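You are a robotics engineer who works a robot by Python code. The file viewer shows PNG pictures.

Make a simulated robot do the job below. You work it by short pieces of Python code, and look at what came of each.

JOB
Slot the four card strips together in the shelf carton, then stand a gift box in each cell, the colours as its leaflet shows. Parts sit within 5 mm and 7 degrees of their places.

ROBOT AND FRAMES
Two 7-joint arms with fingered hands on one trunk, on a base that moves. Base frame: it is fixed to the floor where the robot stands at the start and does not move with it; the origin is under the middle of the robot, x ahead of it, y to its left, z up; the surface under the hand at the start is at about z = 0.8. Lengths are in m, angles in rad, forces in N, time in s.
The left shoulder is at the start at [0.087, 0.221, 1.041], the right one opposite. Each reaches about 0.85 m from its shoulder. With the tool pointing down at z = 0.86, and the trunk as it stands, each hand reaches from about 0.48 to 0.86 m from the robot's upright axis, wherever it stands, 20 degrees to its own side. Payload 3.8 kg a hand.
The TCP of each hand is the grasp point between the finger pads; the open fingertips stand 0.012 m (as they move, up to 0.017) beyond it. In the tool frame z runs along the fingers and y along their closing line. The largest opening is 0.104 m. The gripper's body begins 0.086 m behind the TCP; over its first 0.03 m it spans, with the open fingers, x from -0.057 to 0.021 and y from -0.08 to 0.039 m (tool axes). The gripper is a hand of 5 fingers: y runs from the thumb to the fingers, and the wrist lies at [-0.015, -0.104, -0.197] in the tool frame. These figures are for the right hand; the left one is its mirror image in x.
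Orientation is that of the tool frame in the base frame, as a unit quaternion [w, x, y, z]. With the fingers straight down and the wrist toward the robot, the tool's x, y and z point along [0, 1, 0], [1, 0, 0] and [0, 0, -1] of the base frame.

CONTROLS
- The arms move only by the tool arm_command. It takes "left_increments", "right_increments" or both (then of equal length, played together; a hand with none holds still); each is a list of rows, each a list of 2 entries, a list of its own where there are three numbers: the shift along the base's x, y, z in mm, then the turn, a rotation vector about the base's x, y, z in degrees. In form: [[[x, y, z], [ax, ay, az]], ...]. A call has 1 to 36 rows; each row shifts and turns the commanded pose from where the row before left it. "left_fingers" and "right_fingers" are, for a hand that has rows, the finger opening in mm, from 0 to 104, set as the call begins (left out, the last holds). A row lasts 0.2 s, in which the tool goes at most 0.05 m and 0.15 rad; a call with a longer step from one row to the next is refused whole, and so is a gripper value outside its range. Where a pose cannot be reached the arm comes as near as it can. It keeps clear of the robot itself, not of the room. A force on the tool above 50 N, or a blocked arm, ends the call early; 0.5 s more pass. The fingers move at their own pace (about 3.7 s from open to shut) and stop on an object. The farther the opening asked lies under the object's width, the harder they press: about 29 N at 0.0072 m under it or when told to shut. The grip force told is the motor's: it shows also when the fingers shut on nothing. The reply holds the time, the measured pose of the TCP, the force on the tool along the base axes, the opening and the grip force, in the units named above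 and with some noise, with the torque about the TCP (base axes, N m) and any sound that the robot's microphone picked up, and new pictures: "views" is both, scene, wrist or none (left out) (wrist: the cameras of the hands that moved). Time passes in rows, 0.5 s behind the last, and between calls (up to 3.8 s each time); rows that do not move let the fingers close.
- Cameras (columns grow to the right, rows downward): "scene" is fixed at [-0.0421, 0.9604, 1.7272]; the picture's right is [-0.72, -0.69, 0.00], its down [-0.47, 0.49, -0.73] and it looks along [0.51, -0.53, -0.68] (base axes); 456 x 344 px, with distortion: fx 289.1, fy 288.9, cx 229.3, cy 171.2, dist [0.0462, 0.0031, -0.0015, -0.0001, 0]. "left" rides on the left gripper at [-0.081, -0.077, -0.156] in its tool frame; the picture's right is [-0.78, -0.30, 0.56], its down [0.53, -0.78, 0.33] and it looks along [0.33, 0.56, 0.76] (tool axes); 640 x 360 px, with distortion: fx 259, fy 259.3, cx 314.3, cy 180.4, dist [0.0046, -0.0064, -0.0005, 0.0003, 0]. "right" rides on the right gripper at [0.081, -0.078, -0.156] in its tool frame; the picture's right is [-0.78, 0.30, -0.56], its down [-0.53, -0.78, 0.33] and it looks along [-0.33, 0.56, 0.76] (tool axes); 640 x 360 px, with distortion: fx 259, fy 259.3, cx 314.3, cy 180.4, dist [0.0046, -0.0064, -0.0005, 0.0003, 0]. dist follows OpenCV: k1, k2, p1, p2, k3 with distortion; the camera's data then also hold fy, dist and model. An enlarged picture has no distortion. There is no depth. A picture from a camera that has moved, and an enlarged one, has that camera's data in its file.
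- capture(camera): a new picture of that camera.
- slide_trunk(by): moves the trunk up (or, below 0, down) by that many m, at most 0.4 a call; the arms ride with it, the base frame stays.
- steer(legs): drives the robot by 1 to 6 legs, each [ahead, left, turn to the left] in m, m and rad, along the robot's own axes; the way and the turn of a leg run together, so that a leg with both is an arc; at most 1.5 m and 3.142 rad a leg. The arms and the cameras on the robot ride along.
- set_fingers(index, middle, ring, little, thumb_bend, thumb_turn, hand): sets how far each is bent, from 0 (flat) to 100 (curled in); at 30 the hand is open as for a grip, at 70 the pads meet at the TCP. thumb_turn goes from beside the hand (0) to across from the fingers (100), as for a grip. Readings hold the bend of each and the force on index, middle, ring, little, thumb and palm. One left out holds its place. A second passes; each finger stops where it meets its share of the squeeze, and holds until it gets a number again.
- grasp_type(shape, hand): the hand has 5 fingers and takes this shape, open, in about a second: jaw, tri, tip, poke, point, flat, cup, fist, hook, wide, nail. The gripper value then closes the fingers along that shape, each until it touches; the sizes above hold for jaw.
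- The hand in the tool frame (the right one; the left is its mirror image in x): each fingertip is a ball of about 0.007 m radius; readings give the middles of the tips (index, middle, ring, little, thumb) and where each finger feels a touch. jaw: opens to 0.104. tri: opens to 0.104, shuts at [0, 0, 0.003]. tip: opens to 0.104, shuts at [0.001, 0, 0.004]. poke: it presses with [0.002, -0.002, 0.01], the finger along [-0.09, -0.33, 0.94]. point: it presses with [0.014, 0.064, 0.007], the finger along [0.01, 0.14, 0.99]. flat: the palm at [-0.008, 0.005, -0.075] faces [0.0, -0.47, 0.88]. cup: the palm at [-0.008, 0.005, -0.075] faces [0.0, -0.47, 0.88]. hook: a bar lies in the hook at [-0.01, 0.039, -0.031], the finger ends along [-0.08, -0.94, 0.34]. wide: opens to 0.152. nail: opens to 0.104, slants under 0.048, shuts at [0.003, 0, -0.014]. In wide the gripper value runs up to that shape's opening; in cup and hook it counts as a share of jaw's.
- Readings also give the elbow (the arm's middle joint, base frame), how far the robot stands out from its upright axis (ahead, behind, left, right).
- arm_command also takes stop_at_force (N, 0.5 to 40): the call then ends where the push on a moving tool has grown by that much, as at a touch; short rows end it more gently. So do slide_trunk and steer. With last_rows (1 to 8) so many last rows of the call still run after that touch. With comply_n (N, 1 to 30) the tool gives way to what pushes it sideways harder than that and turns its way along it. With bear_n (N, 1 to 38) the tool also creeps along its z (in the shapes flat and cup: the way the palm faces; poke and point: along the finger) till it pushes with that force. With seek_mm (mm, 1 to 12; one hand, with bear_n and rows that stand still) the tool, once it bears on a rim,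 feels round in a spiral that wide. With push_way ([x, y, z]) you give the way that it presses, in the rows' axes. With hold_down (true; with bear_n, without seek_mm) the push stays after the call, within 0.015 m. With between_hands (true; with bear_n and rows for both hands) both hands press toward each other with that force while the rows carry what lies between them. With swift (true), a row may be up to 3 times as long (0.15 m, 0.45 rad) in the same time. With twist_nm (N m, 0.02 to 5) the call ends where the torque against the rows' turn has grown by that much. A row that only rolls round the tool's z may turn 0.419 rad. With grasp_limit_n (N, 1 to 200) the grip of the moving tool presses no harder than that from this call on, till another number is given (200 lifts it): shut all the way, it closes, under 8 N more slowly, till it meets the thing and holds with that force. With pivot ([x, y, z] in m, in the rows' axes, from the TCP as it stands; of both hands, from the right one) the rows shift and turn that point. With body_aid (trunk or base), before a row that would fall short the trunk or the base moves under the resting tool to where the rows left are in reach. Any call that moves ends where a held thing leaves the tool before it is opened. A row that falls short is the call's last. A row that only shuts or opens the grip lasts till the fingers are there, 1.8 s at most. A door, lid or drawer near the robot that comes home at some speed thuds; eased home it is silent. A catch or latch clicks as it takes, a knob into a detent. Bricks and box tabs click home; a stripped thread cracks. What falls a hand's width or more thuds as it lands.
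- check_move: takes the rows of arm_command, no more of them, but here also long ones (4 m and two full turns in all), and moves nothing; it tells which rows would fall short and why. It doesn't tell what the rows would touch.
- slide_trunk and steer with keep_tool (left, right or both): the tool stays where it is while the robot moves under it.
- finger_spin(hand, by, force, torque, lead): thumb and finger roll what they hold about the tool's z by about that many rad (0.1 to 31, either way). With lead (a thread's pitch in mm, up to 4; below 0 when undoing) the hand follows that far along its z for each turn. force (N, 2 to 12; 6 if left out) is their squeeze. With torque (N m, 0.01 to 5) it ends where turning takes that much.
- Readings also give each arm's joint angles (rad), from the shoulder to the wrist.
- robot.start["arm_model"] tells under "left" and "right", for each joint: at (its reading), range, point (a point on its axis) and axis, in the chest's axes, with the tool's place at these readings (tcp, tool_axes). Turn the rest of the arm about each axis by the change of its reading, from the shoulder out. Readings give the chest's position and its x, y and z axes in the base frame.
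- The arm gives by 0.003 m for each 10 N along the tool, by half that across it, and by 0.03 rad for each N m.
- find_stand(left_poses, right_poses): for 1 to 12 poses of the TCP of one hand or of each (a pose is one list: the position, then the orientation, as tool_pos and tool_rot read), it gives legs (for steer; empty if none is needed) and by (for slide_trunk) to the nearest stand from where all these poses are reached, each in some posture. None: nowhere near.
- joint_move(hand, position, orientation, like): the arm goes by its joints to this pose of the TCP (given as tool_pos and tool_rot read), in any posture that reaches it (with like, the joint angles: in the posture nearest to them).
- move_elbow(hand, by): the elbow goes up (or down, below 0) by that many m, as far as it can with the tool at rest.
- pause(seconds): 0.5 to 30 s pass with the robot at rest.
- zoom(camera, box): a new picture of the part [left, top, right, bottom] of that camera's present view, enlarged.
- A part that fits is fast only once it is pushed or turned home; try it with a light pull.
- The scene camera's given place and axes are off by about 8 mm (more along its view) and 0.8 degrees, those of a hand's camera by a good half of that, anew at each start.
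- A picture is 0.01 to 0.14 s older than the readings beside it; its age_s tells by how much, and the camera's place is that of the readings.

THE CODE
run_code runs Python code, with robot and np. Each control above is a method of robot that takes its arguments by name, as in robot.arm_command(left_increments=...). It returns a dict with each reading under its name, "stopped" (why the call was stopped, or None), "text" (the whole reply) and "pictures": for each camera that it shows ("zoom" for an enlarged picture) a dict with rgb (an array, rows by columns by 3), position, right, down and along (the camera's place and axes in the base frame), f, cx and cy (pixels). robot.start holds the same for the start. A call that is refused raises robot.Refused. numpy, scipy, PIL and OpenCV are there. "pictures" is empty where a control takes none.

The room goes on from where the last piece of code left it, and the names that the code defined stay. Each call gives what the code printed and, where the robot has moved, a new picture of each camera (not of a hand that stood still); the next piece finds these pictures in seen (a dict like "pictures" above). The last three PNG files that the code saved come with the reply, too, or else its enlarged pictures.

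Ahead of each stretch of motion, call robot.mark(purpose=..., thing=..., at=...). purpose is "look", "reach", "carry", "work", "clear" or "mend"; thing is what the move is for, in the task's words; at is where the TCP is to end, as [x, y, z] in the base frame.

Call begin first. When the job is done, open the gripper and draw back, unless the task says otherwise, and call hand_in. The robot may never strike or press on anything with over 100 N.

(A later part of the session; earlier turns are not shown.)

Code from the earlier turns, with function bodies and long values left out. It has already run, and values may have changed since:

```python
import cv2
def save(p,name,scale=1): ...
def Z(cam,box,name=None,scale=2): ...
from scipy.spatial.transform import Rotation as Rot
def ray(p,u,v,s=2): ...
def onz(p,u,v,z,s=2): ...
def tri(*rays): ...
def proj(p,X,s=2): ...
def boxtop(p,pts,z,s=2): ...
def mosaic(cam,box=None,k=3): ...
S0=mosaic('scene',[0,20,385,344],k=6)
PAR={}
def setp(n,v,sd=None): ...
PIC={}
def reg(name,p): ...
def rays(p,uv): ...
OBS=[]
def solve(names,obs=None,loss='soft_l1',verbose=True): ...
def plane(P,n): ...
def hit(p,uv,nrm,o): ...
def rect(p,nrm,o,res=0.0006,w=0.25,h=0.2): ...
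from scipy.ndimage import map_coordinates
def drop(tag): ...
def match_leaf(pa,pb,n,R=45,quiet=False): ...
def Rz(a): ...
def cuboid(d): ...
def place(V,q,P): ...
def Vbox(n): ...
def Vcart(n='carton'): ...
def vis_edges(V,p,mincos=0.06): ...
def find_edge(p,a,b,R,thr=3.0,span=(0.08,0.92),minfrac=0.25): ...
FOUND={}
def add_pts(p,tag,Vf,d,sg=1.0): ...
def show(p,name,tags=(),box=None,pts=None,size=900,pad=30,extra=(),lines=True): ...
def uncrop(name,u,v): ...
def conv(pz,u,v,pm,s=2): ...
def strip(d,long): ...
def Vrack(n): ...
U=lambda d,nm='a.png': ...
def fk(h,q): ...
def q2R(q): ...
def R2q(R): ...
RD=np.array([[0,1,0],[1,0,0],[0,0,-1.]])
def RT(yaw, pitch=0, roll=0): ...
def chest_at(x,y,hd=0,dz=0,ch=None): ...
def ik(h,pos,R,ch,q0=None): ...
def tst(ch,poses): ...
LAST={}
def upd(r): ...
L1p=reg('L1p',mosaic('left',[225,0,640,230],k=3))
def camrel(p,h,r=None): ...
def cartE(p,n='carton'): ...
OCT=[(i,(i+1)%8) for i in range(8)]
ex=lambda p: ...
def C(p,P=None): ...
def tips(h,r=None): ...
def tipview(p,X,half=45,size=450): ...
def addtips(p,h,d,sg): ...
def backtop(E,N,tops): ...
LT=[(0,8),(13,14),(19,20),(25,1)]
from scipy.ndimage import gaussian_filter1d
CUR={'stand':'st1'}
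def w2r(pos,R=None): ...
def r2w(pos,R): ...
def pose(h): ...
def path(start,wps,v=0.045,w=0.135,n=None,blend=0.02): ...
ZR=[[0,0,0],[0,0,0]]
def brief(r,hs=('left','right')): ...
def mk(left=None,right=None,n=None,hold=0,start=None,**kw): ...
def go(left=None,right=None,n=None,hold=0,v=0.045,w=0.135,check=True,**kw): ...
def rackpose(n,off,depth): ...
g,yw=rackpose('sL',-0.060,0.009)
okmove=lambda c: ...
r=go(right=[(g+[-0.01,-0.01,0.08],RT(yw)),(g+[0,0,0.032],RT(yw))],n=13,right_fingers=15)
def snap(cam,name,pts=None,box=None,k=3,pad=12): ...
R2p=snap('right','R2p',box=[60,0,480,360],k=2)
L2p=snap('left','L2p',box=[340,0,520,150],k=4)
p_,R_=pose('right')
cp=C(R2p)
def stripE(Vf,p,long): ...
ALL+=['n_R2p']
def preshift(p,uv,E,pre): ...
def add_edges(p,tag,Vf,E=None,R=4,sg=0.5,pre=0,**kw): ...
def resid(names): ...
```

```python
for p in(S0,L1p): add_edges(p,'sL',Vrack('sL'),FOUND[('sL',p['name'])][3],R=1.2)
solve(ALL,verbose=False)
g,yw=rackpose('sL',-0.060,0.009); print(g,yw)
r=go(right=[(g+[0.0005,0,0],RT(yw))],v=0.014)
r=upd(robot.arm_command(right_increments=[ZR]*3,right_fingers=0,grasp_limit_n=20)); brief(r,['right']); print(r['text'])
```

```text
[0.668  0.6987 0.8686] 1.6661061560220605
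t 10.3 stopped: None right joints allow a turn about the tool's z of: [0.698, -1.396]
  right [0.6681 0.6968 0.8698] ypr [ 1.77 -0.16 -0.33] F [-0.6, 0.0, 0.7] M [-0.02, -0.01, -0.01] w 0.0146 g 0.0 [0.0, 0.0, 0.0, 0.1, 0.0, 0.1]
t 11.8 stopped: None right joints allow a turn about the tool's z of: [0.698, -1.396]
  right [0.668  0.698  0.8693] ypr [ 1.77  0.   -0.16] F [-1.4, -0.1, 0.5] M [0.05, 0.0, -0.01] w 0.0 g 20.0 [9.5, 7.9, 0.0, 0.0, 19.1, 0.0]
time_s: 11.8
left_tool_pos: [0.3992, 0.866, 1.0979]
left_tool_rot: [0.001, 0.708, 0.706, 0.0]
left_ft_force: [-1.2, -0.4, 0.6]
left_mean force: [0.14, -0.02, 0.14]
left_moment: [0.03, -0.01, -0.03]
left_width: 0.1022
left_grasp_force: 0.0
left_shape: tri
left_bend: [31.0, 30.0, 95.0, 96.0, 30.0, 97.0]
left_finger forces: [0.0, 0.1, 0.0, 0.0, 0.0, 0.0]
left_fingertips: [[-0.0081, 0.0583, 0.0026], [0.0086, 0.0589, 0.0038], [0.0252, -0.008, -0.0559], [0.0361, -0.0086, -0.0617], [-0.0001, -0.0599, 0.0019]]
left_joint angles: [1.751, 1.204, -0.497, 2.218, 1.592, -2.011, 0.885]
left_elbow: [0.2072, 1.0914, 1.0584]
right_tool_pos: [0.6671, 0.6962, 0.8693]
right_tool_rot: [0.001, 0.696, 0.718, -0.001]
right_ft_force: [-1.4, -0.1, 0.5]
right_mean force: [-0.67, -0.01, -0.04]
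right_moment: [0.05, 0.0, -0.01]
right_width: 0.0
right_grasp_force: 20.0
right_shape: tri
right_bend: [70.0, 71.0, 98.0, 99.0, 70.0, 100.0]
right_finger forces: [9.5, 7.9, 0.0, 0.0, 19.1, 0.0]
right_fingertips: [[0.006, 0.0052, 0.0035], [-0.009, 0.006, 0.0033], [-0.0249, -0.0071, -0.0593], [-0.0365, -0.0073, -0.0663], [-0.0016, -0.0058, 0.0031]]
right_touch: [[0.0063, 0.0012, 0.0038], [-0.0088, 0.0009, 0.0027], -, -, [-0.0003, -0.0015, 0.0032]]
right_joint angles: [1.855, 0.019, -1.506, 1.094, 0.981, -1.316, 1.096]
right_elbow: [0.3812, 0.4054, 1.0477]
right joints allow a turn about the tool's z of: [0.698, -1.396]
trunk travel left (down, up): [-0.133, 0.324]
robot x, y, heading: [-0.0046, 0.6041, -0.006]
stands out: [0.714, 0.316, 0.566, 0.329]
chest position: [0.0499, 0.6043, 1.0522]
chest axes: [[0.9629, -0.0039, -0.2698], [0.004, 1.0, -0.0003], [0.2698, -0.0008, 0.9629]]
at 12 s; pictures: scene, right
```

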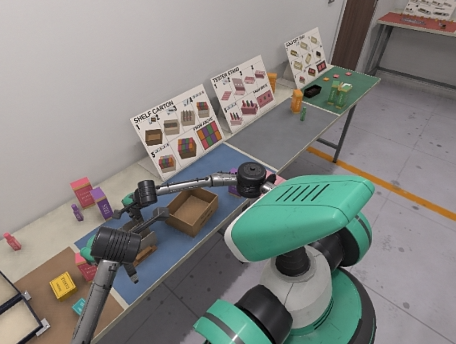

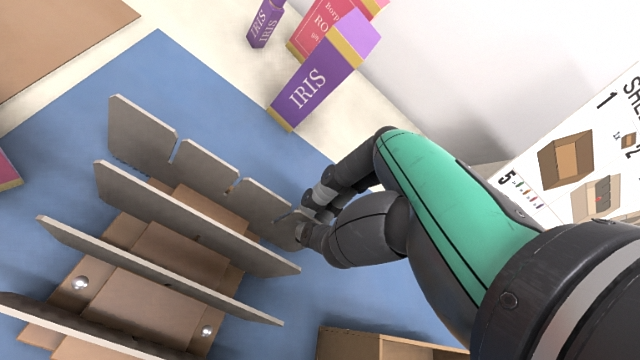

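```python
CART='carton'
def cpos(u,v,z): q=PAR[CART]; return Rz(q[2])@[u,v,0]+[q[0],q[1],PAR['z0'][0]+z]
cyaw=lambda: np.degrees(PAR[CART][2])
p0,Rr0=pose('right')
tgt=cpos(0,-0.061,0.003+0.0620)
g1,yw1=rackpose('s1',0.027,0.009)
robot.mark(purpose='carry',thing='long card strip',at=w2r(tgt).tolist())
r=go(right=[(p0+[0,0,0.03],None,0.018),(p0+[0,0,0.092],None),(tgt+[0.004,0.02,0.097],RT(cyaw())),(tgt+[0,0,0.083],None,0.02)],
     left=[(g1+[-0.02,0.01,0.08],RT(yw1)),(g1+[0,0,0.03],None)],left_fingers=15,n=14)
```

```text
t 15.1 stopped: None left joints allow a turn about the tool's z of: [3.491, -2.443] right joints allow a turn about the tool's z of: [2.443, -2.269]
  left [0.5687 0.7829 0.8989] ypr [1.6  0.48 0.17] F [0.7, -0.1, 0.6] M [-0.01, 0.01, 0.01] w 0.0138 g 0.1 [0.1, 0.1, 0.1, 0.1, 0.0, 0.0]
  right [0.5905 0.4581 0.949 ] ypr [12.07 -0.48 -0.05] F [0.1, -0.1, 0.2] M [0.03, -0.03, 0.0] w 0.0 g 19.5 [10.6, 8.8, 0.0, 0.1, 19.4, 0.0]
at 15 s; pictures: scene, right, left
```

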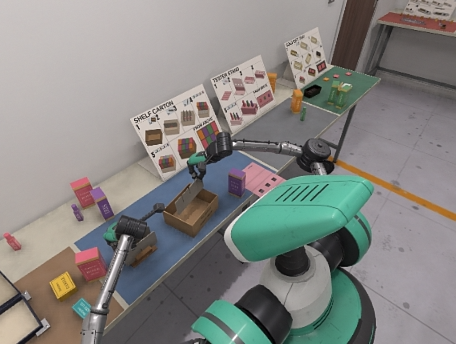

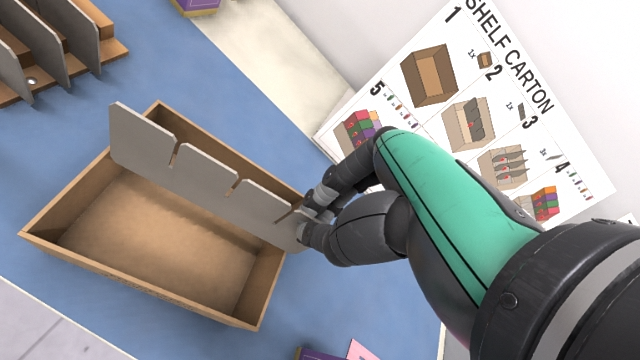

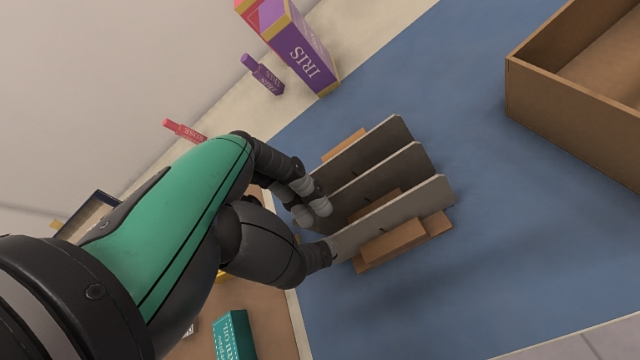

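```python
R3p=snap('right','R3p',box=[0,70,330,345],k=2); L3p=snap('left','L3p',box=[300,0,640,280],k=2); S3=snap('scene','S3',box=[156,160,226,240],k=6)
def Vfree(n,kind):
    if kind=='box': return lambda P: place(cuboid(P['bdim']),P[n],P)
    return lambda P: place(strip(P['sdim'],kind=='long'),P[n],P)
def held(n,h,off,Rrel=np.eye(3),sd=(.004,.08)):
    # off: origin of the thing in the upright hand frame (x ahead, y left, z up) from the TCP
    p,R=pose(h); Ru=R@RD.T; setp(n,np.r_[p+Ru@off,Rot.from_matrix(Ru@Rrel).as_rotvec()],[sd[0]]*3+[sd[1]]*3)
held('hL','right',[0,0.061,-0.0622])
for p in(R3p,L3p,S3): add_edges(p,'carton',Vcart(),cartE(p),R=2,pre=6,minfrac=.15)
for n in('s1','s2','s3'): add_edges(L3p,n,Vrack(n),stripE(Vrack(n),L3p,False)[:2]+[(2,3,(0.05,.4))],R=2,pre=6)
ALL+=['n_R3p','n_L3p']; solve(ALL,verbose=False)
for p in(R3p,S3): add_edges(p,'hL',Vfree('hL','long'),stripE(Vfree('hL','long'),p,True),R=2,pre=8)
show(R3p,'a.png',['carton','hL'],size=1000);show(S3,'b.png',['carton','hL'],size=900)
```

```text
pre carton R3p [-1.5 -2. ]
pre carton L3p [4. 5.]
pre carton S3 [0. 0.]
pre s1 L3p [2.5 6. ]
pre s2 L3p [1.5 5. ]
pre s3 L3p [0.5 4.5]
pre hL R3p [8. 4.]
pre hL S3 [ 5.  -4.5]
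at 15 s; pictures: a.png, b.png
```

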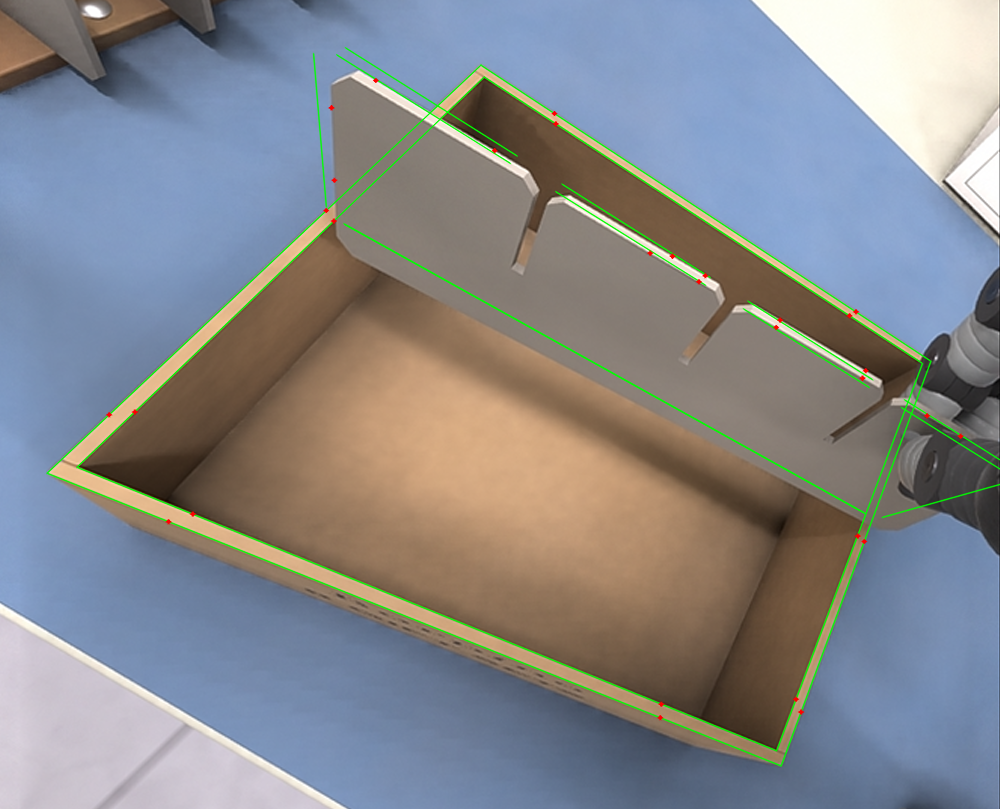

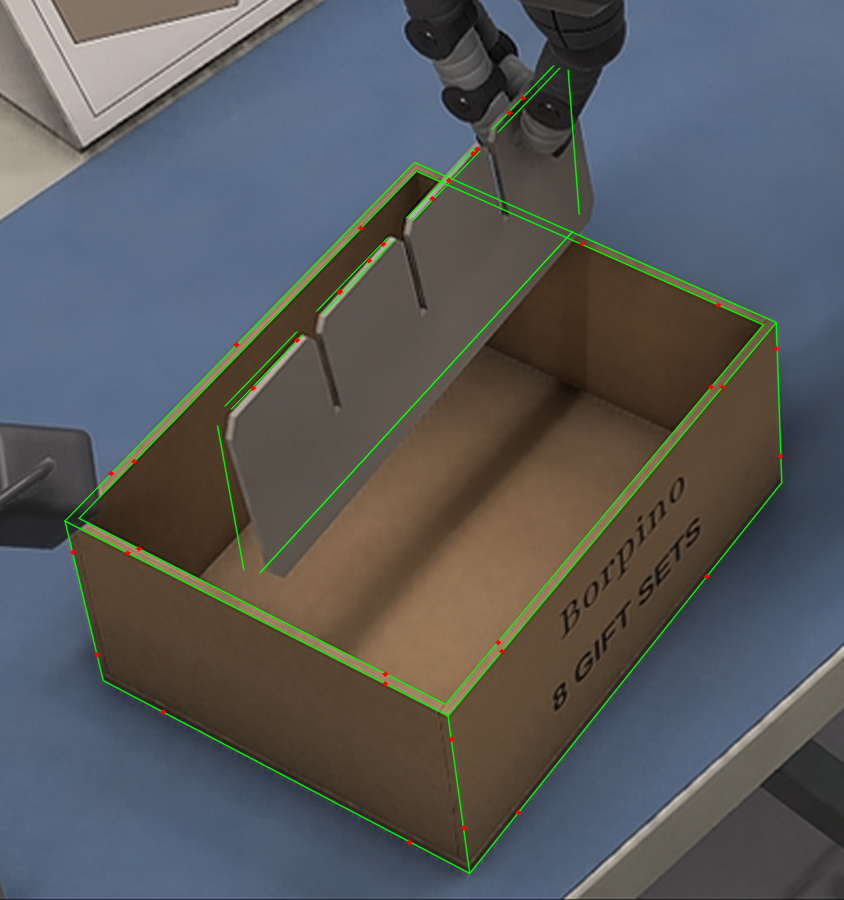

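```python
Vh=Vfree('hL','long')
add_pts(R3p,'hL',Vh,U({0:(351,77),7:(332,87),6:(337,235),5:(353,256),8:(524,175),9:(532,196),13:(565,203),14:(713,290),19:(747,311),20:(878,386),4:(895,530),10:(512,268),17:(686,363)}))
add_pts(S3,'hL',Vh,U({0:(238,414),7:(232,441),5:(284,577),4:(584,229),3:(594,204),8:(307,338),13:(327,313),14:(394,240),19:(414,220),11:(339,406),17:(426,310)},'b.png'))
def sub(tag): return [o for o in OBS if o[0][0]==tag]
def rel(n):
    q=PAR[n]; Q=Rz(PAR[CART][2]); d=Q.T@(q[:3]-cpos(0,0,0)); e=np.degrees(Rot.from_matrix(Q.T@Rot.from_rotvec(q[3:]).as_matrix()).as_euler('ZYX'))
    print(n,'in carton frame mm',(d*1000).round(2),'ypr',e.round(2)); return d,e
solve(['hL'],sub('hL')); rel('hL')
for Rr in(2,1.3):
    for p in(R3p,S3): add_edges(p,'hL',Vh,[e for e in stripE(Vh,p,True) if e[0]%26!=25 and not(p is R3p and e[0]%26==2)],R=Rr)
    solve(['hL'],sub('hL')); rel('hL')
ALL+=['hL']; solve(ALL,verbose=2); rel('hL'); resid(['R3p','S3','L3p'])
show(R3p,'a.png',['hL'],size=900);show(L3p,'b.png',['carton','s1','s2','s3'],size=900)
```

```text
cost 37.6 n 54
hL [ 0.5763  0.5122  0.8844 -0.0469  0.0512  0.2192] +- [0.0003 0.0002 0.0003 0.0029 0.0041 0.0028]
hL in carton frame mm [-0.7  -5.08 83.71] ypr [ 0.28  3.2  -2.35]
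cost 2.3 n 40
hL [ 0.5759  0.512   0.8848 -0.0501  0.0552  0.2165] +- [0.0001 0.0001 0.0003 0.0033 0.0017 0.0018]
hL in carton frame mm [-1.17 -5.23 84.08] ypr [ 0.12  3.45 -2.51]
cost 2.3 n 44
hL [ 0.5759  0.512   0.8848 -0.0501  0.0552  0.2165] +- [0.0001 0.0001 0.0003 0.0032 0.0017 0.0018]
hL in carton frame mm [-1.17 -5.23 84.08] ypr [ 0.12  3.45 -2.51]
cost 167.9 n 1440
cal_scene [ 0.0048  0.0162  0.0107 -0.0107  0.0009  0.0187] +- [0.0006 0.0011 0.001  0.0015 0.0008 0.0013]
cal_left [ 0.0022 -0.0034 -0.0052 -0.0016 -0.0004 -0.0015] +- [0.0013 0.0012 0.0014 0.0006 0.0006 0.0007]
cal_right [ 0.0097  0.013  -0.0006  0.0004  0.0027 -0.0036] +- [0.0012 0.0011 0.0012 0.0006 0.0005 0.0007]
n_L0 [-0.0004  0.0002 -0.0002 -0.0001  0.0002 -0.0008] +- [0.0011 0.0011 0.0011 0.0004 0.0004 0.0003]
n_R0 [ 0.     -0.0005  0.0008 -0.0001 -0.0004  0.0005] +- [0.0011 0.001  0.001  0.0004 0.0004 0.0003]
lf1 [0.0362 0.5218 0.8717] +- [0.0016 0.0009 0.001 ]
lf2 [0.0276 0.5233 0.8927] +- [0.002  0.001  0.0013]
z0 [0.8007] +- [0.0007]
bdim [0.0616 0.0366 0.1222] +- [0.0001 0.0001 0.0002]
cdim [0.1369 0.1718 0.0757 0.0029 0.003 ] +- [0.0002 0.0002 0.0002 0.     0.002 ]
carton [0.5759 0.5175 0.2131] +- [0.0007 0.0006 0.0015]
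P1 [0.5253 0.3094 0.2296] +- [0.0005 0.0005 0.0034]
R2 [0.9287 0.76   1.378 ] +- [0.0011 0.001  0.0052]
P2 [ 0.8286  0.7434 -0.1397] +- [0.0011 0.0009 0.0026]
R1 [0.6178 0.8951 1.1243] +- [0.0012 0.001  0.0035]
G2 [ 0.611  -0.6742 -1.1814] +- [0.0013 0.0014 0.0127]
G1 [ 0.5396 -0.6657  1.5364] +- [0.0013 0.0013 0.0094]
O2 [ 0.9651 -0.5146  0.5163] +- [0.0017 0.0018 0.027 ]
O1 [ 0.717  -0.4337 -0.6859] +- [0.0013 0.0014 0.0156]
sdim [0.1644 0.1294 0.0702 0.0021 0.004  0.003  0.003  0.042 ] +- [0.0002 0.0002 0.0004 0.     0.002  0.001  0.002  0.0002]
rack [0.0078 0.0272] +- [0.0004 0.0025]
sL [ 0.6661  0.7571  0.0004 -0.0002] +- [0.001  0.0009 0.0021 0.0029]
s1 [ 0.5702  0.7545 -0.0003 -0.0039] +- [0.001  0.0008 0.0022 0.003 ]
s2 [ 0.6023  0.7554 -0.0002 -0.0037] +- [0.001  0.0008 0.0021 0.0018]
s3 [ 0.6343  0.7562 -0.0001 -0.003 ] +- [0.001  0.0008 0.0021 0.0022]
n_R1p [ 0.      0.0006 -0.0005 -0.0002  0.0006  0.0002] +- [0.0009 0.0009 0.0009 0.0003 0.0003 0.0003]
n_L1p [-0.0007  0.0002  0.001   0.0002  0.0006  0.0001] +- [0.001  0.001  0.001  0.0003 0.0003 0.0003]
st1 [ 0.0022  0.0004 -0.0006] +- [0.0009 0.001  0.0012]
n_R2p [ 0.001   0.0004 -0.0001  0.0002 -0.0004 -0.0007] +- [0.001  0.0011 0.0009 0.0003 0.0003 0.0003]
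n_R3p [-0.0007 -0.0001 -0.0003 -0.      0.0002 -0.    ] +- [0.0011 0.0012 0.0011 0.0003 0.0003 0.0003]
n_L3p [ 0.0011 -0.0004 -0.001  -0.0001 -0.0008  0.0007] +- [0.0012 0.0012 0.001  0.0003 0.0003 0.0003]
hL [ 0.5759  0.5121  0.8849 -0.0504  0.0562  0.2164] +- [0.0007 0.0006 0.0007 0.0034 0.0037 0.0024]
hL in carton frame mm [-1.21 -5.22 84.19] ypr [ 0.12  3.51 -2.52]
('carton', 'R3p') 8 rms 0.1 max 0.3; ('carton', 'L3p') 6 rms 0.3 max 0.7; ('carton', 'S3') 12 rms 0.3 max 0.7; ('s1', 'L3p') 3 rms 0.4 max 0.7; ('s2', 'L3p') 3 rms 0.2 max 0.4; ('s3', 'L3p') 3 rms 0.6 max 1.0; ('hL', 'R3p') 9 rms 0.1 max 0.2; ('hL', 'S3') 10 rms 0.1 max 0.3;
at 15 s; pictures: a.png, b.png
```

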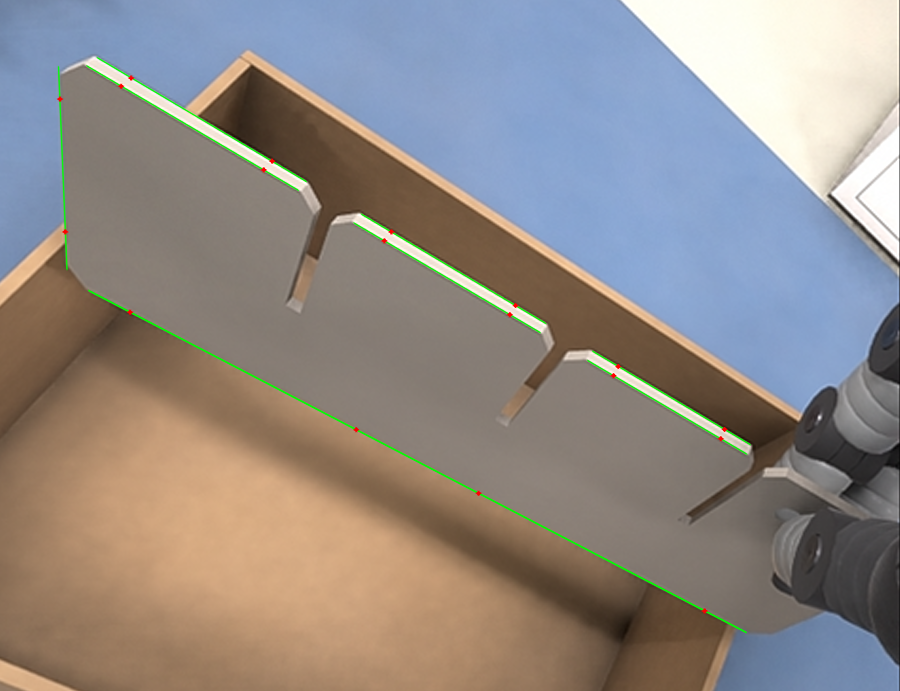

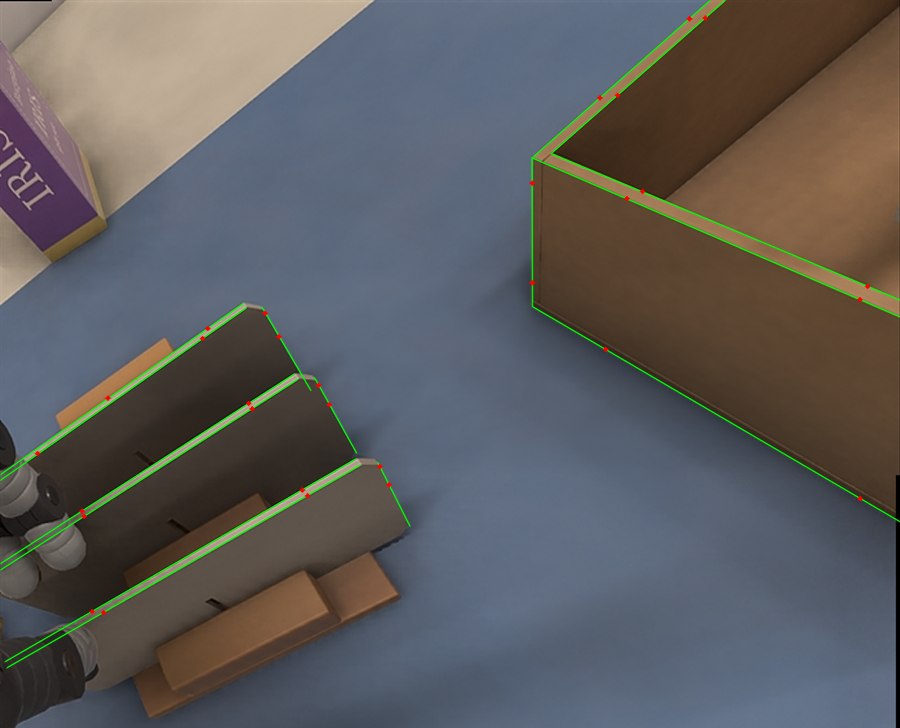

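```python
def hand_for(n,h,pos,Rdes):
    q=PAR[n]; Ro=Rot.from_rotvec(q[3:]).as_matrix(); p,R=pose(h); D=Rdes@Ro.T
    return np.array(pos)+D@(p-q[:3]),D@R
Rc=Rz(PAR[CART][2])
w1=hand_for('hL','right',cpos(0,0,0.080),Rc); w2=hand_for('hL','right',cpos(0,0,0.0035),Rc)
g1,yw1=rackpose('s1',0.027,0.009); print(g1,yw1,pose('left')[0])
robot.mark(purpose='carry',thing='long card strip',at=w2r(w2[0]).tolist())
r=go(right=[(*w1,0.003),(*w2,0.012)],left=[(g1,RT(yw1))],stop_at_force=3.5,w=0.04)
```

```text
[0.5692 0.7815 0.8697] 1.5380184320645445 [0.57   0.7811 0.8989]
t 18.2 stopped: stopped in row 8 (left hand): the force on the tool changed by as much as was asked; the commanded pose now lies on the row's line, as far along as the tool got left joints allow a turn about the tool's z of: [3.491, -2.269] right joints allow a turn about the tool's z of: [2.793, -3.316] stopped in row 8 (left hand): the force on the tool changed by as much as was asked; the commanded pose now lies on the row's line, as far along as the tool got
  left [0.5694 0.7807 0.8805] ypr [ 1.58 -0.16 -0.33] F [0.1, 0.3, 1.5] M [-0.02, -0.02, -0.05] w 0.0139 g 0.0 [0.0, 1.1, 0.0, 0.0, 0.0, 0.1]
  right [0.5867 0.4578 0.9026] ypr [11.82 -3.78  2.62] F [-0.3, 0.2, 0.3] M [0.0, -0.02, -0.01] w 0.0 g 19.9 [10.3, 9.0, 0.0, 0.0, 19.3, 0.0]
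at 18 s; pictures: scene, right, left
```

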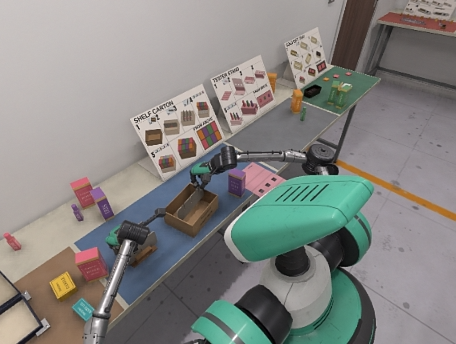

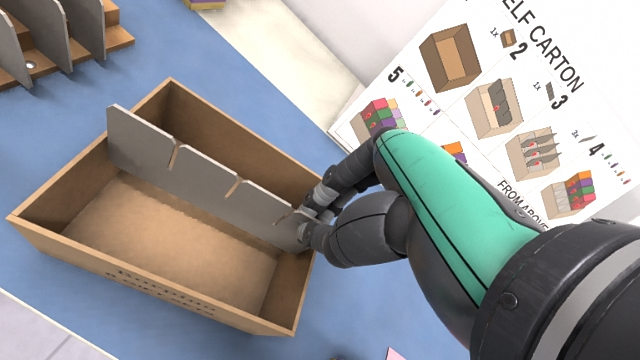

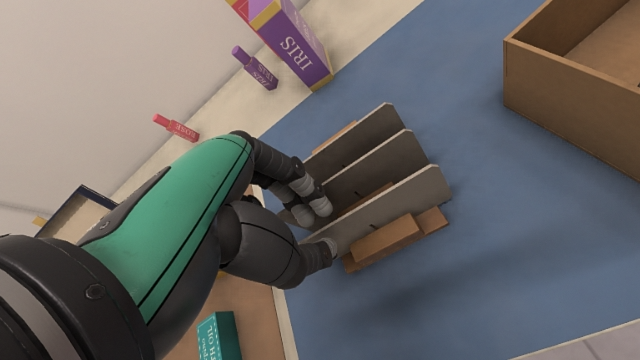

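```python
print({k:v for k,v in r.items() if k.startswith('left')})
Z('left',[260,170,400,249],'a.png',1.5); Z('scene',[100,215,176,272],'b.png')
```

```text
{'left_tool_pos': [0.5671, 0.7806, 0.8805], 'left_tool_rot': [0.003, 0.697, 0.717, -0.001], 'left_ft_force': [0.1, 0.3, 1.5], 'left_moment': [-0.02, -0.02, -0.05], 'left_width': 0.0139, 'left_grasp_force': 0.0, 'left_shape': 'tri', 'left_bend': [64.0, 64.0, 95.0, 96.0, 65.0, 100.0], 'left_finger forces': [0.0, 1.1, 0.0, 0.0, 0.0, 0.1], 'left_fingertips': [[-0.0085, 0.0142, 0.0042], [0.0086, 0.0144, 0.0038], [0.0251, -0.0069, -0.0549], [0.0373, -0.009, -0.0611], [0.0, -0.0153, 0.0031]], 'left_touch': [None, [0.0082, 0.0307, 0.002], None, None, None], 'left_joint angles': [1.477, 0.953, -1.044, 2.044, 0.925, -1.511, 0.988], 'left_elbow': [0.2743, 1.0503, 0.9871], "left joints allow a turn about the tool's z of": [3.491, -2.269]}
at 18 s; pictures: a.png, b.png
```

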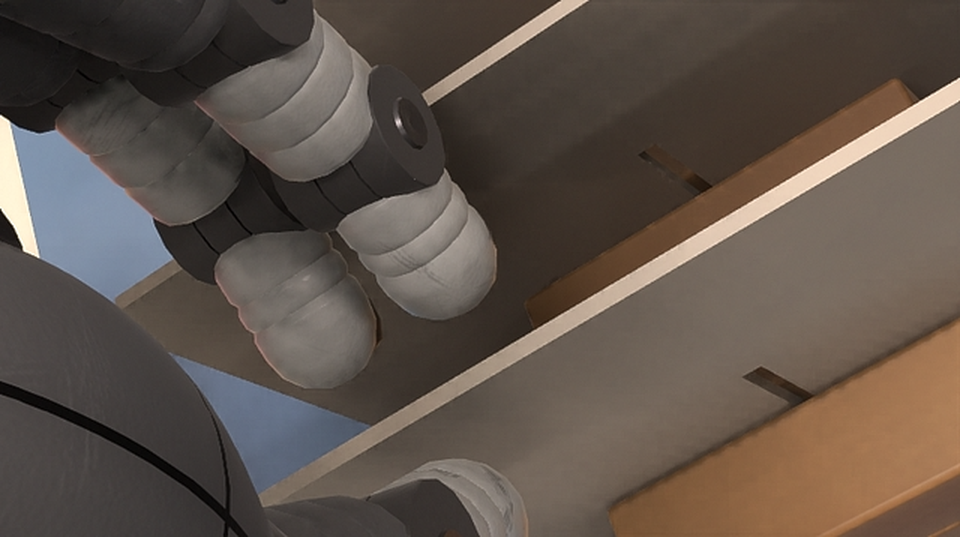

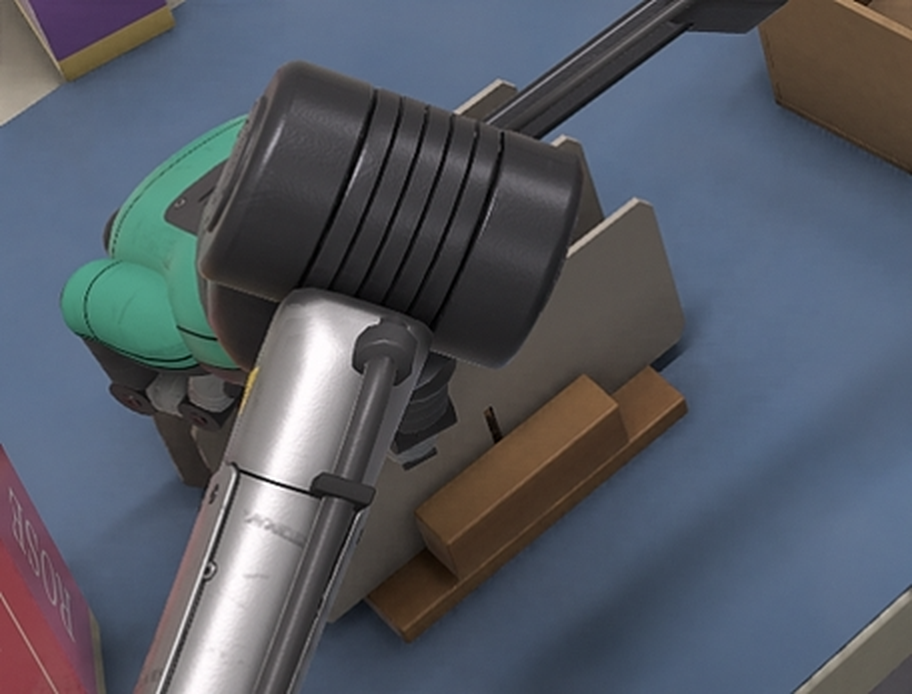

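```python
def carry(n,h,n2,old):
    # predict thing n2 from n, measured when hand h had the pose old
    q=PAR[n]; p,R=pose(h); D=R@old[1].T; setp(n2,np.r_[p+D@(q[:3]-old[0]),Rot.from_matrix(D@Rot.from_rotvec(q[3:]).as_matrix()).as_rotvec()],[.003]*3+[.05]*3)
toolof=lambda p,h: r2w(*p['tool'][h])
def newcart(n,pics,pre=5):
    global CART
    setp(n,PAR[CART],[.003,.003,.03]); old=CART; CART=n
    for i,Rr in enumerate((2,1.5)):
        for p in pics: add_edges(p,n,Vcart(n),cartE(p,n),R=Rr,pre=pre*(i==0),minfrac=.15)
        solve([n]+['n_'+p['name'] for p in pics if p['cam']!='scene'],sub(n),verbose=False)
    print('carton',PAR[n],'moved',(PAR[n]-PAR[old])*[1000,1000,57.3])
def fitstrip(n,pics,long,pre=6,Rs=(2,1.5),skip=lambda p,e:False):
    Vh=Vfree(n,'long' if long else 'short')
    for i,Rr in enumerate(Rs):
        for p in pics: add_edges(p,n,Vh,[e for e in stripE(Vh,p,long) if not skip(p,e)],R=Rr,pre=pre*(i==0))
        solve([n],sub(n),verbose=False)
    return rel(n)
R4p=snap('right','R4p',box=[0,70,330,345],k=2); S4=snap('scene','S4',box=[156,170,226,240],k=6)
newcart('c4',[R4p,S4]); carry('hL','right','hL4',toolof(R3p,'right'))
fitstrip('hL4',[R4p,S4],True,skip=lambda p,e:e[0]%26==25 or (p['cam']=='right' and e[0]%26==2)); resid(['R4p','S4'])
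show(S4,'a.png',['c4','hL4'],size=700)
```

```text
pre c4 R4p [-2.5 -0.5]
pre c4 S4 [0. 0.]
carton [0.5759 0.5177 0.2129] moved [-0.051   0.2487 -0.015 ]
pre hL4 R4p [-2.5 -6. ]
pre hL4 S4 [ 3. -4.]
hL4 in carton frame mm [-4.51 -1.71 45.33] ypr [ 0.49  1.23 -0.85]
('c4', 'R4p') 9 rms 1.4 max 3.2; ('c4', 'S4') 13 rms 0.4 max 1.5; ('hL4', 'R4p') 7 rms 0.2 max 0.5; ('hL4', 'S4') 10 rms 2.3 max 3.5;
at 18 s; pictures: a.png
```

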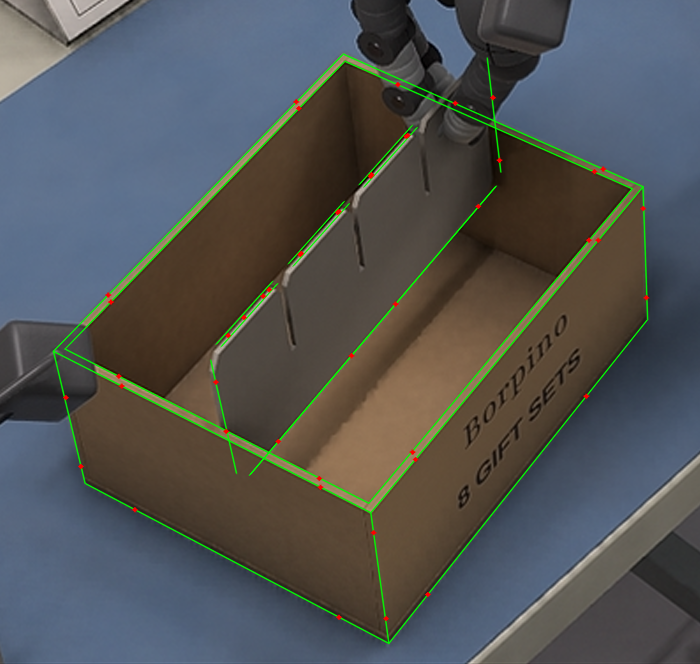

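```python
def profiles(p,uv,E,W,ns=4):
    # edge-strength profiles across each edge, in ns pieces
    if 'g' not in p: p['g']=cv2.GaussianBlur(p['rgb'].astype(np.float32),(0,0),0.9)
    o=np.arange(-W,W+.1,.5); out=[]
    for e in E:
        a,b=uv[e[0]],uv[e[1]]; L=np.linalg.norm(b-a)
        if L<8: continue
        t=(b-a)/L;n=np.array([-t[1],t[0]]); sp=e[2] if len(e)>2 else (.06,.94); k=int(np.clip(L*(sp[1]-sp[0])/25,1,6)); bs=np.linspace(*sp,k+1)*L
        for i in range(k):
            s=np.linspace(bs[i],bs[i+1],8); Q=a+s[:,None,None]*t+o[None,:,None]*n
            I=np.stack([map_coordinates(p['g'][...,c],[Q[...,1],Q[...,0]],order=1,cval=np.nan) for c in range(3)],-1).mean(0)
            G=np.nan_to_num(np.linalg.norm(I[2:]-I[:-2],axis=1)); G=np.sqrt(G/(G.max()+4))
            out.append((e[0],e[1],a+s.mean()*t,n,G))
    return out,o[1:-1]
def gsearch(name,items,sd,W=14,N=1500,it=7,seed=0):
    # cross-entropy search of parameter 'name' for the best edge score; items: (pic,Vf,E)
    rng=np.random.default_rng(seed); pr=[(p,Vf,*profiles(p,proj(C(p),Vf(PAR),1),E,W)) for p,Vf,E in items]; x0=PAR[name].copy()
    def offs(x):
        P=dict(PAR);P[name]=x;r=[]
        for p,Vf,L,o in pr:
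            uv=proj(C(p,P),Vf(P),1)
            for i,j,c,n,G in L:
                t=uv[j]-uv[i]; m=np.array([-t[1],t[0]]); r.append(((uv[i]-c)@m)/(n@m))
        return np.array(r)
    sd=np.array(sd,float); J=np.array([offs(x0+np.eye(len(x0))[k]*sd[k]*.1)*10 for k in range(len(x0))]); G=np.array([l[4] for q in pr for l in q[2]]); o=pr[0][3]
    def score(Zs,Gs): idx=np.clip(np.round((Zs@J-o[0])/.5).astype(int),0,len(o)-1); return Gs[np.arange(len(Gs)),idx].sum(1)-0.1*(Zs**2).sum(1)
    Zs=rng.normal(size=(N*20,len(x0)))
    for k,(bl,stp) in enumerate(zip((3,2.5,2,1.5,1,1,.5,.5,.5),(.4,.3,.22,.15,.1,.07,.05,.03,.02))):
        sc=score(Zs,gaussian_filter1d(G,bl,axis=1)); el=Zs[np.argsort(-sc)[:150]]; best=el[0]
        a,b,c=rng.integers(150,size=(3,N*4)); Zs=np.vstack([el,el[a]+0.5*(el[b]-el[c])+stp*rng.normal(size=(N*4,len(x0)))*rng.random((N*4,1))])
    PAR[name]=x0+best*sd; return sc.max()/len(G)
NS=[.003]*3+[.001]*3
def newcart(n,pics,sd=(.001,.001,.01)):
    global CART
    old=PAR[CART].copy(); setp(n,old,[.003,.003,.03]); CART=n
    sc=[p for p in pics if p['cam']=='scene']; hp=[p for p in pics if p['cam']!='scene']
    gsearch(n,[(p,Vcart(n),cartE(p,n)) for p in (sc or hp)],sd)
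    for p in hp: PAR['n_'+p['name']][:]=0; gsearch('n_'+p['name'],[(p,Vcart(n),cartE(p,n))],NS)
    for Rr in(1.8,1.3):
        for p in pics: add_edges(p,n,Vcart(n),cartE(p,n),R=Rr,minfrac=.15)
        solve([n]+['n_'+p['name'] for p in hp],sub(n),verbose=False)
    print('carton',PAR[n],'moved',(PAR[n]-old)*[1000,1000,57.3],*[PAR['n_'+p['name']]*1000 for p in hp])
def fitobj(n,pics,Vh,Ef,sd=(.002,.03),W=20):
    gsearch(n,[(p,Vh,Ef(p)) for p in pics],[sd[0]]*3+[sd[1]]*3 if len(PAR[n])==6 else [sd[0],sd[0],sd[1]],W=W)
    for Rr in(1.8,1.3):
        for p in pics: add_edges(p,n,Vh,Ef(p),R=Rr)
        solve([n],sub(n),verbose=False)
def fitstrip(n,pics,long,skip=lambda p,e:False,**kw):
    Vh=Vfree(n,'long' if long else 'short'); fitobj(n,pics,Vh,lambda p:[e for e in stripE(Vh,p,long) if not skip(p,e)],**kw); return rel(n)
skipL=lambda p,e:e[0]%26==25 or (p['cam']=='right' and e[0]%26==2)
CART='carton'; newcart('c4',[R4p,S4]); carry('hL','right','hL4',toolof(R3p,'right')); rel('hL4')
fitstrip('hL4',[R4p,S4],True,skip=skipL); resid(['R4p','S4'])
show(R4p,'a.png',['c4','hL4'],size=800)
```

```text
carton [0.5759 0.5177 0.2133] moved [-0.076   0.2326  0.0122] [-0.6905 -1.7331 -0.176  -0.8386  0.1981  1.246 ]
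hL4 in carton frame mm [-1.99 -0.02 40.44] ypr [0.06 0.19 0.13]
hL4 in carton frame mm [-2.67  0.02 42.23] ypr [1.36 0.24 0.67]
('c4', 'R4p') 11 rms 0.6 max 1.4; ('c4', 'S4') 13 rms 0.4 max 1.4; ('hL4', 'R4p') 9 rms 0.4 max 1.1; ('hL4', 'S4') 10 rms 0.3 max 1.1;
at 18 s; pictures: a.png
```

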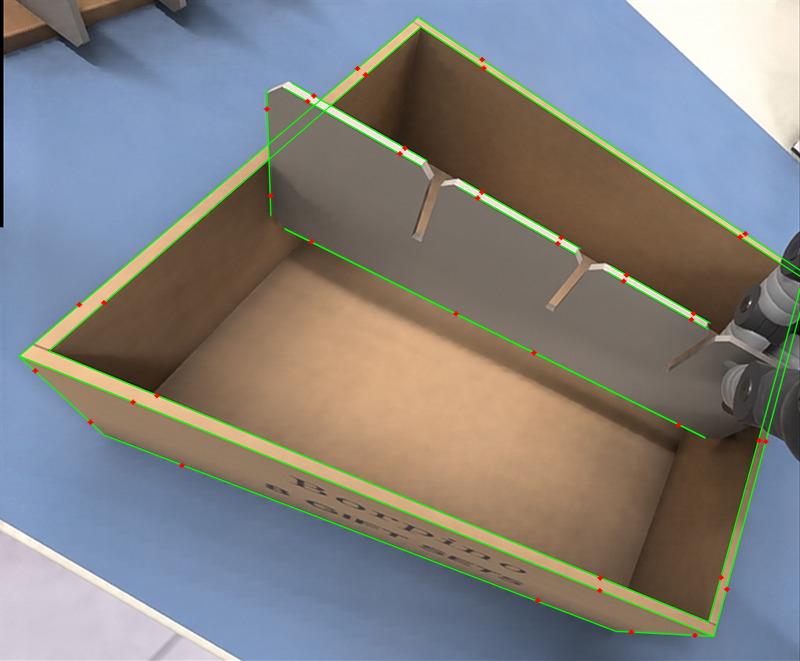

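```python
Rc=Rz(PAR[CART][2])
w1=hand_for('hL4','right',cpos(0,0,0.020),Rc); w2=hand_for('hL4','right',cpos(0,0,0.0032),Rc)
g3,yw3=rackpose('s3',0.027,0.006); pl,Rl=pose('left')
robot.mark(purpose='carry',thing='long card strip',at=w2r(w2[0]).tolist())
r=go(right=[(*w1,0.008),(*w2,0.006)],left=[(pl+[-0.001,0,0.022],None,0.014),(g3+[0,0,0.03],RT(yw3,3),0.03),(g3,None,0.012)])
print(r.get('left_touch'))
```

```text
t 20.3 stopped: None left joints allow a turn about the tool's z of: [2.443, -2.443] right joints allow a turn about the tool's z of: [2.443, -3.316]
  left [0.6317 0.7831 0.8717] ypr [ 1.4  -3.09  0.61] F [0.3, -0.3, -0.9] M [0.01, 0.02, 0.0] w 0.0139 g 0.0 [0.1, 0.1, 0.0, 0.0, 0.0, 0.0]
  right [0.5877 0.4602 0.8655] ypr [10.36 -4.26  2.06] F [-0.3, -0.6, 4.1] M [-0.04, -0.03, 0.0] w 0.0 g 19.9 [10.2, 8.5, 0.0, 0.0, 18.9, 0.0]
None
at 20 s; pictures: scene, right, left
```

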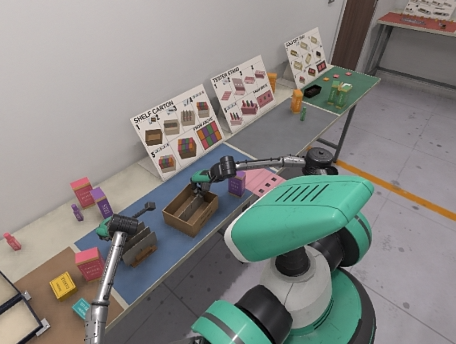

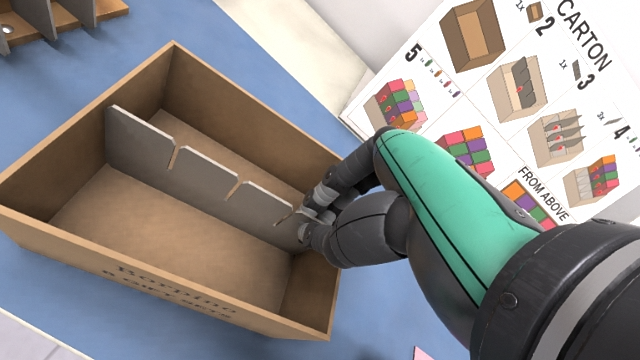

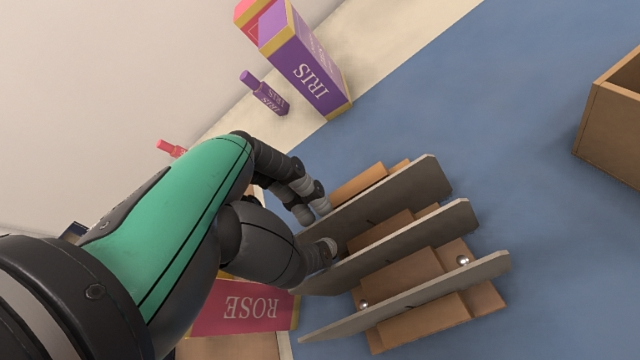

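```python
R5p=snap('right','R5p',box=[0,30,350,350],k=2); S5=snap('scene','S5',box=[156,180,226,240],k=6); L5p=snap('left','L5p',box=[290,130,530,300],k=2)
newcart('c5',[R5p,S5]); carry('hL4','right','hL5',toolof(R4p,'right')); rel('hL5')
fitstrip('hL5',[R5p,S5],True,skip=skipL); resid(['R5p','S5'])
def localize(p,items):
    gsearch('n_'+p['name'],[(p,Vf,E) for t,Vf,E in items],NS)
    for Rr in(1.8,1.3):
        for t,Vf,E in items: add_edges(p,t,Vf,E,R=Rr,minfrac=.2)
        solve(['n_'+p['name']],[o for o in OBS if p['name'] in o[1]],verbose=False)
def vistool(p):
    # tool pose that agrees with the localized picture
    h=p['cam']; cp=C(p); Rc_=np.c_[cp['right'],cp['down'],cp['along']]; c=PAR['cal_'+h]; R0_=Rc_@cv2.Rodrigues(c[:3].copy())[0].T; p0=cp['position']-R0_@c[3:]
    L=[(q['tool'][h][1].T@(q['position']-q['tool'][h][0]),q['tool'][h][1].T@np.c_[q['right'],q['down'],q['along']]) for q in PIC.values() if q['cam']==h and 'tool' in q]
    m=np.array([0.081 if h=='right' else -0.081,-0.0775,-0.156]); Rm=Rot.from_matrix([l[1] for l in L]).mean().as_matrix()
    Rt=R0_@Rm.T; return p0-Rt@m,Rt
localize(L5p,[(n,Vrack(n),stripE(Vrack(n),L5p,False)[:4]) for n in('s1','s2','s3')]); resid(['L5p'])
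print(PAR['n_L5p']*1000,vistool(L5p)[0],g3,vistool(R5p)[0])
show(R5p,'a.png',['c5','hL5'],size=800)
```

```text
carton [0.5758 0.518  0.2134] moved [-0.027   0.3096  0.0012] [-1.7116 -0.1867 -0.9695  0.3389  0.1456  0.2082]
hL5 in carton frame mm [0.85 1.23 4.53] ypr [-0.14 -0.22  0.09]
hL5 in carton frame mm [-0.9   0.64  3.79] ypr [0.43 0.93 0.16]
('c5', 'R5p') 11 rms 0.6 max 1.9; ('c5', 'S5') 13 rms 0.2 max 0.5; ('hL5', 'R5p') 9 rms 0.1 max 0.3; ('hL5', 'S5') 9 rms 0.2 max 0.3; 
('s1', 'L5p') 3 rms 0.3 max 0.6; ('s2', 'L5p') 3 rms 1.6 max 2.5; ('s3', 'L5p') 3 rms 0.5 max 0.9; 
[ 3.1447 -0.0521 -0.43   -0.1014 -0.7267  0.1009] [0.6314 0.7839 0.8718] [0.6333 0.7832 0.8727] [0.5873 0.4599 0.8644]
at 20 s; pictures: a.png
```

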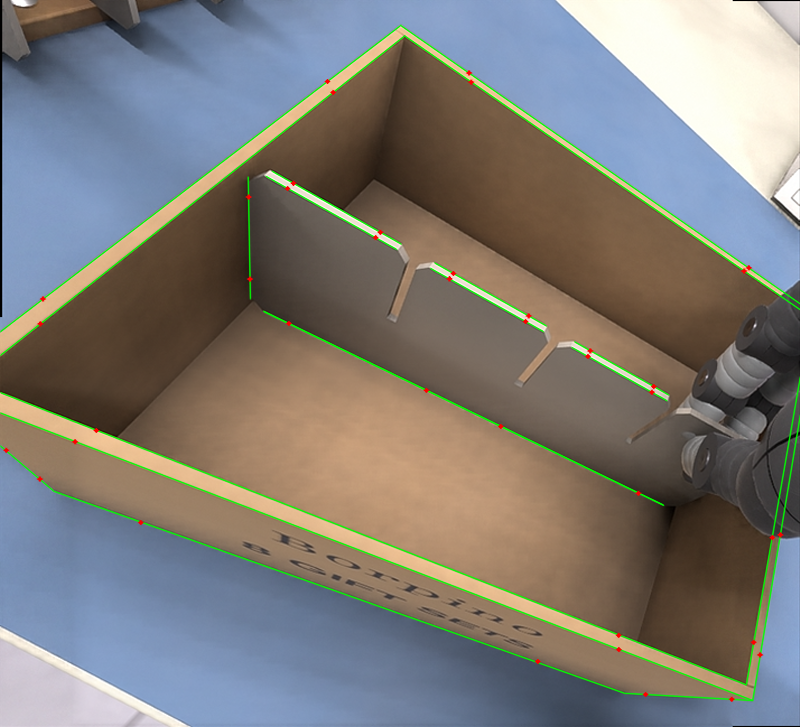

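```python
robot.mark(purpose='reach',thing='first short card strip',at=w2r(g3).tolist())
r=upd(robot.arm_command(left_increments=[[[1.7,-0.3,0.3],[0,0,0]],ZR,ZR],left_fingers=0,grasp_limit_n=20)); brief(r,['left']); print(r.get('left_touch'),r.get('left_mean force'))
assert r['left_grasp_force']>15 and abs(r['left_ft_force'][0])<4
def carry_short(v,hover=0.084):
    p0,_=pose('left'); tgt=cpos(0.027,v,0.0642)
    robot.mark(purpose='carry',thing='short card strip',at=w2r(tgt+[0,0,.0036]).tolist())
    return go(left=[(p0+[0,0,0.028],None,0.018),(p0+[0,0,0.088],None),(tgt+[0,0.012,hover+0.012],RT(cyaw()-90,3.5)),(tgt+[0,0,hover],None,0.02)])
r=carry_short(0.0426)
```

```text
t 21.4 stopped: None left joints allow a turn about the tool's z of: [2.443, -2.443]
  left [0.634  0.7827 0.8723] ypr [ 1.41 -3.    0.37] F [0.0, 0.3, -0.3] M [0.05, 0.0, 0.0] w 0.0 g 19.7 [7.0, 9.8, 0.0, 0.1, 17.0, 0.0]
[[-0.0077, 0.0022, 0.0022], [0.0074, 0.0012, 0.0028], None, None, [-0.0003, 0.0, 0.0025]] [0.03, -0.11, 0.51]
t 25.2 stopped: None left joints allow a turn about the tool's z of: [1.047, -2.967]
  left [0.5917 0.5668 0.9517] ypr [-77.52  -3.45  -0.03] F [-0.3, -0.3, -0.8] M [0.0, -0.01, -0.04] w 0.0 g 19.9 [10.1, 9.3, 0.0, 0.1, 19.5, 0.1]
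at 25 s; pictures: scene, left
```

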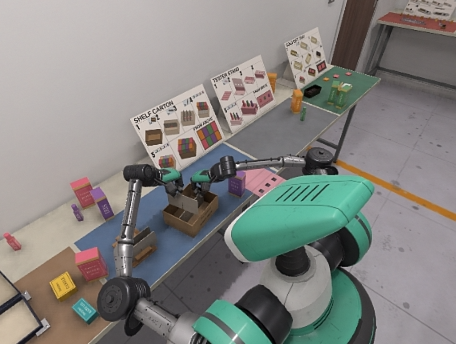

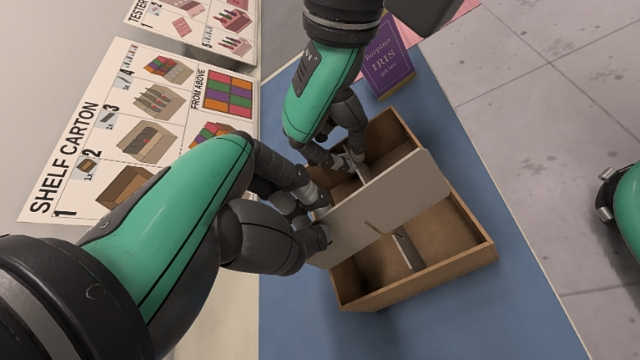

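```python
L6p=snap('left','L6p',box=[10,20,520,330],k=2); S6=snap('scene','S6',box=[156,175,226,240],k=6); R6p=snap('right','R6p',box=[0,0,350,350],k=2)
newcart('c6',[L6p,S6,R6p])
def obj_at(n,pos,R,sd=(.004,.08)): setp(n,np.r_[pos,Rot.from_matrix(R).as_rotvec()],[sd[0]]*3+[sd[1]]*3)
Rx90=lambda: Rz(PAR[CART][2]-np.pi/2)
obj_at('hA',cpos(0,0.0426,0.084),Rx90())
def shortE(Vh,p):
    E=stripE(Vh,p,False); E=[(e[0],e[1],(0.42,0.97)) if e[0]%14==0 else e for e in E]
    if p['cam']=='left': E=[e for e in E if e[0]%14!=6]
    return E
def fitshort(n,pics,**kw):
    Vh=Vfree(n,'short'); fitobj(n,pics,Vh,lambda p:shortE(Vh,p),**kw); return rel(n)
fitshort('hA',[L6p,S6]); resid(['L6p','S6','R6p'])
show(L6p,'a.png',['c6','hA'],size=800,extra=[(Vfree('hL5','long'),LT)]);show(S6,'b.png',['c6','hA'],size=700,extra=[(Vfree('hL5','long'),LT)]);show(R6p,'c.png',['c6'],size=700,extra=[(Vfree('hL5','long'),LT),(Vfree('hA','short'),OCT)])
```

```text
carton [0.5759 0.518  0.2142] moved [ 0.0134 -0.0314  0.0454] [-3.1868  2.8333  1.466   0.5031  0.9312 -0.1807] [-1.6675 -0.1469 -1.1695  0.3555  0.1847  0.276 ]
hA in carton frame mm [-0.83 46.83 87.6 ] ypr [-85.97   4.99  -0.14]
('c6', 'L6p') 11 rms 0.3 max 0.7; ('c6', 'S6') 13 rms 0.3 max 0.7; ('c6', 'R6p') 11 rms 0.5 max 1.9; ('hA', 'L6p') 5 rms 0.2 max 0.4; ('hA', 'S6') 5 rms 0.3 max 0.5;
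at 25 s; pictures: a.png, b.png, c.png
```

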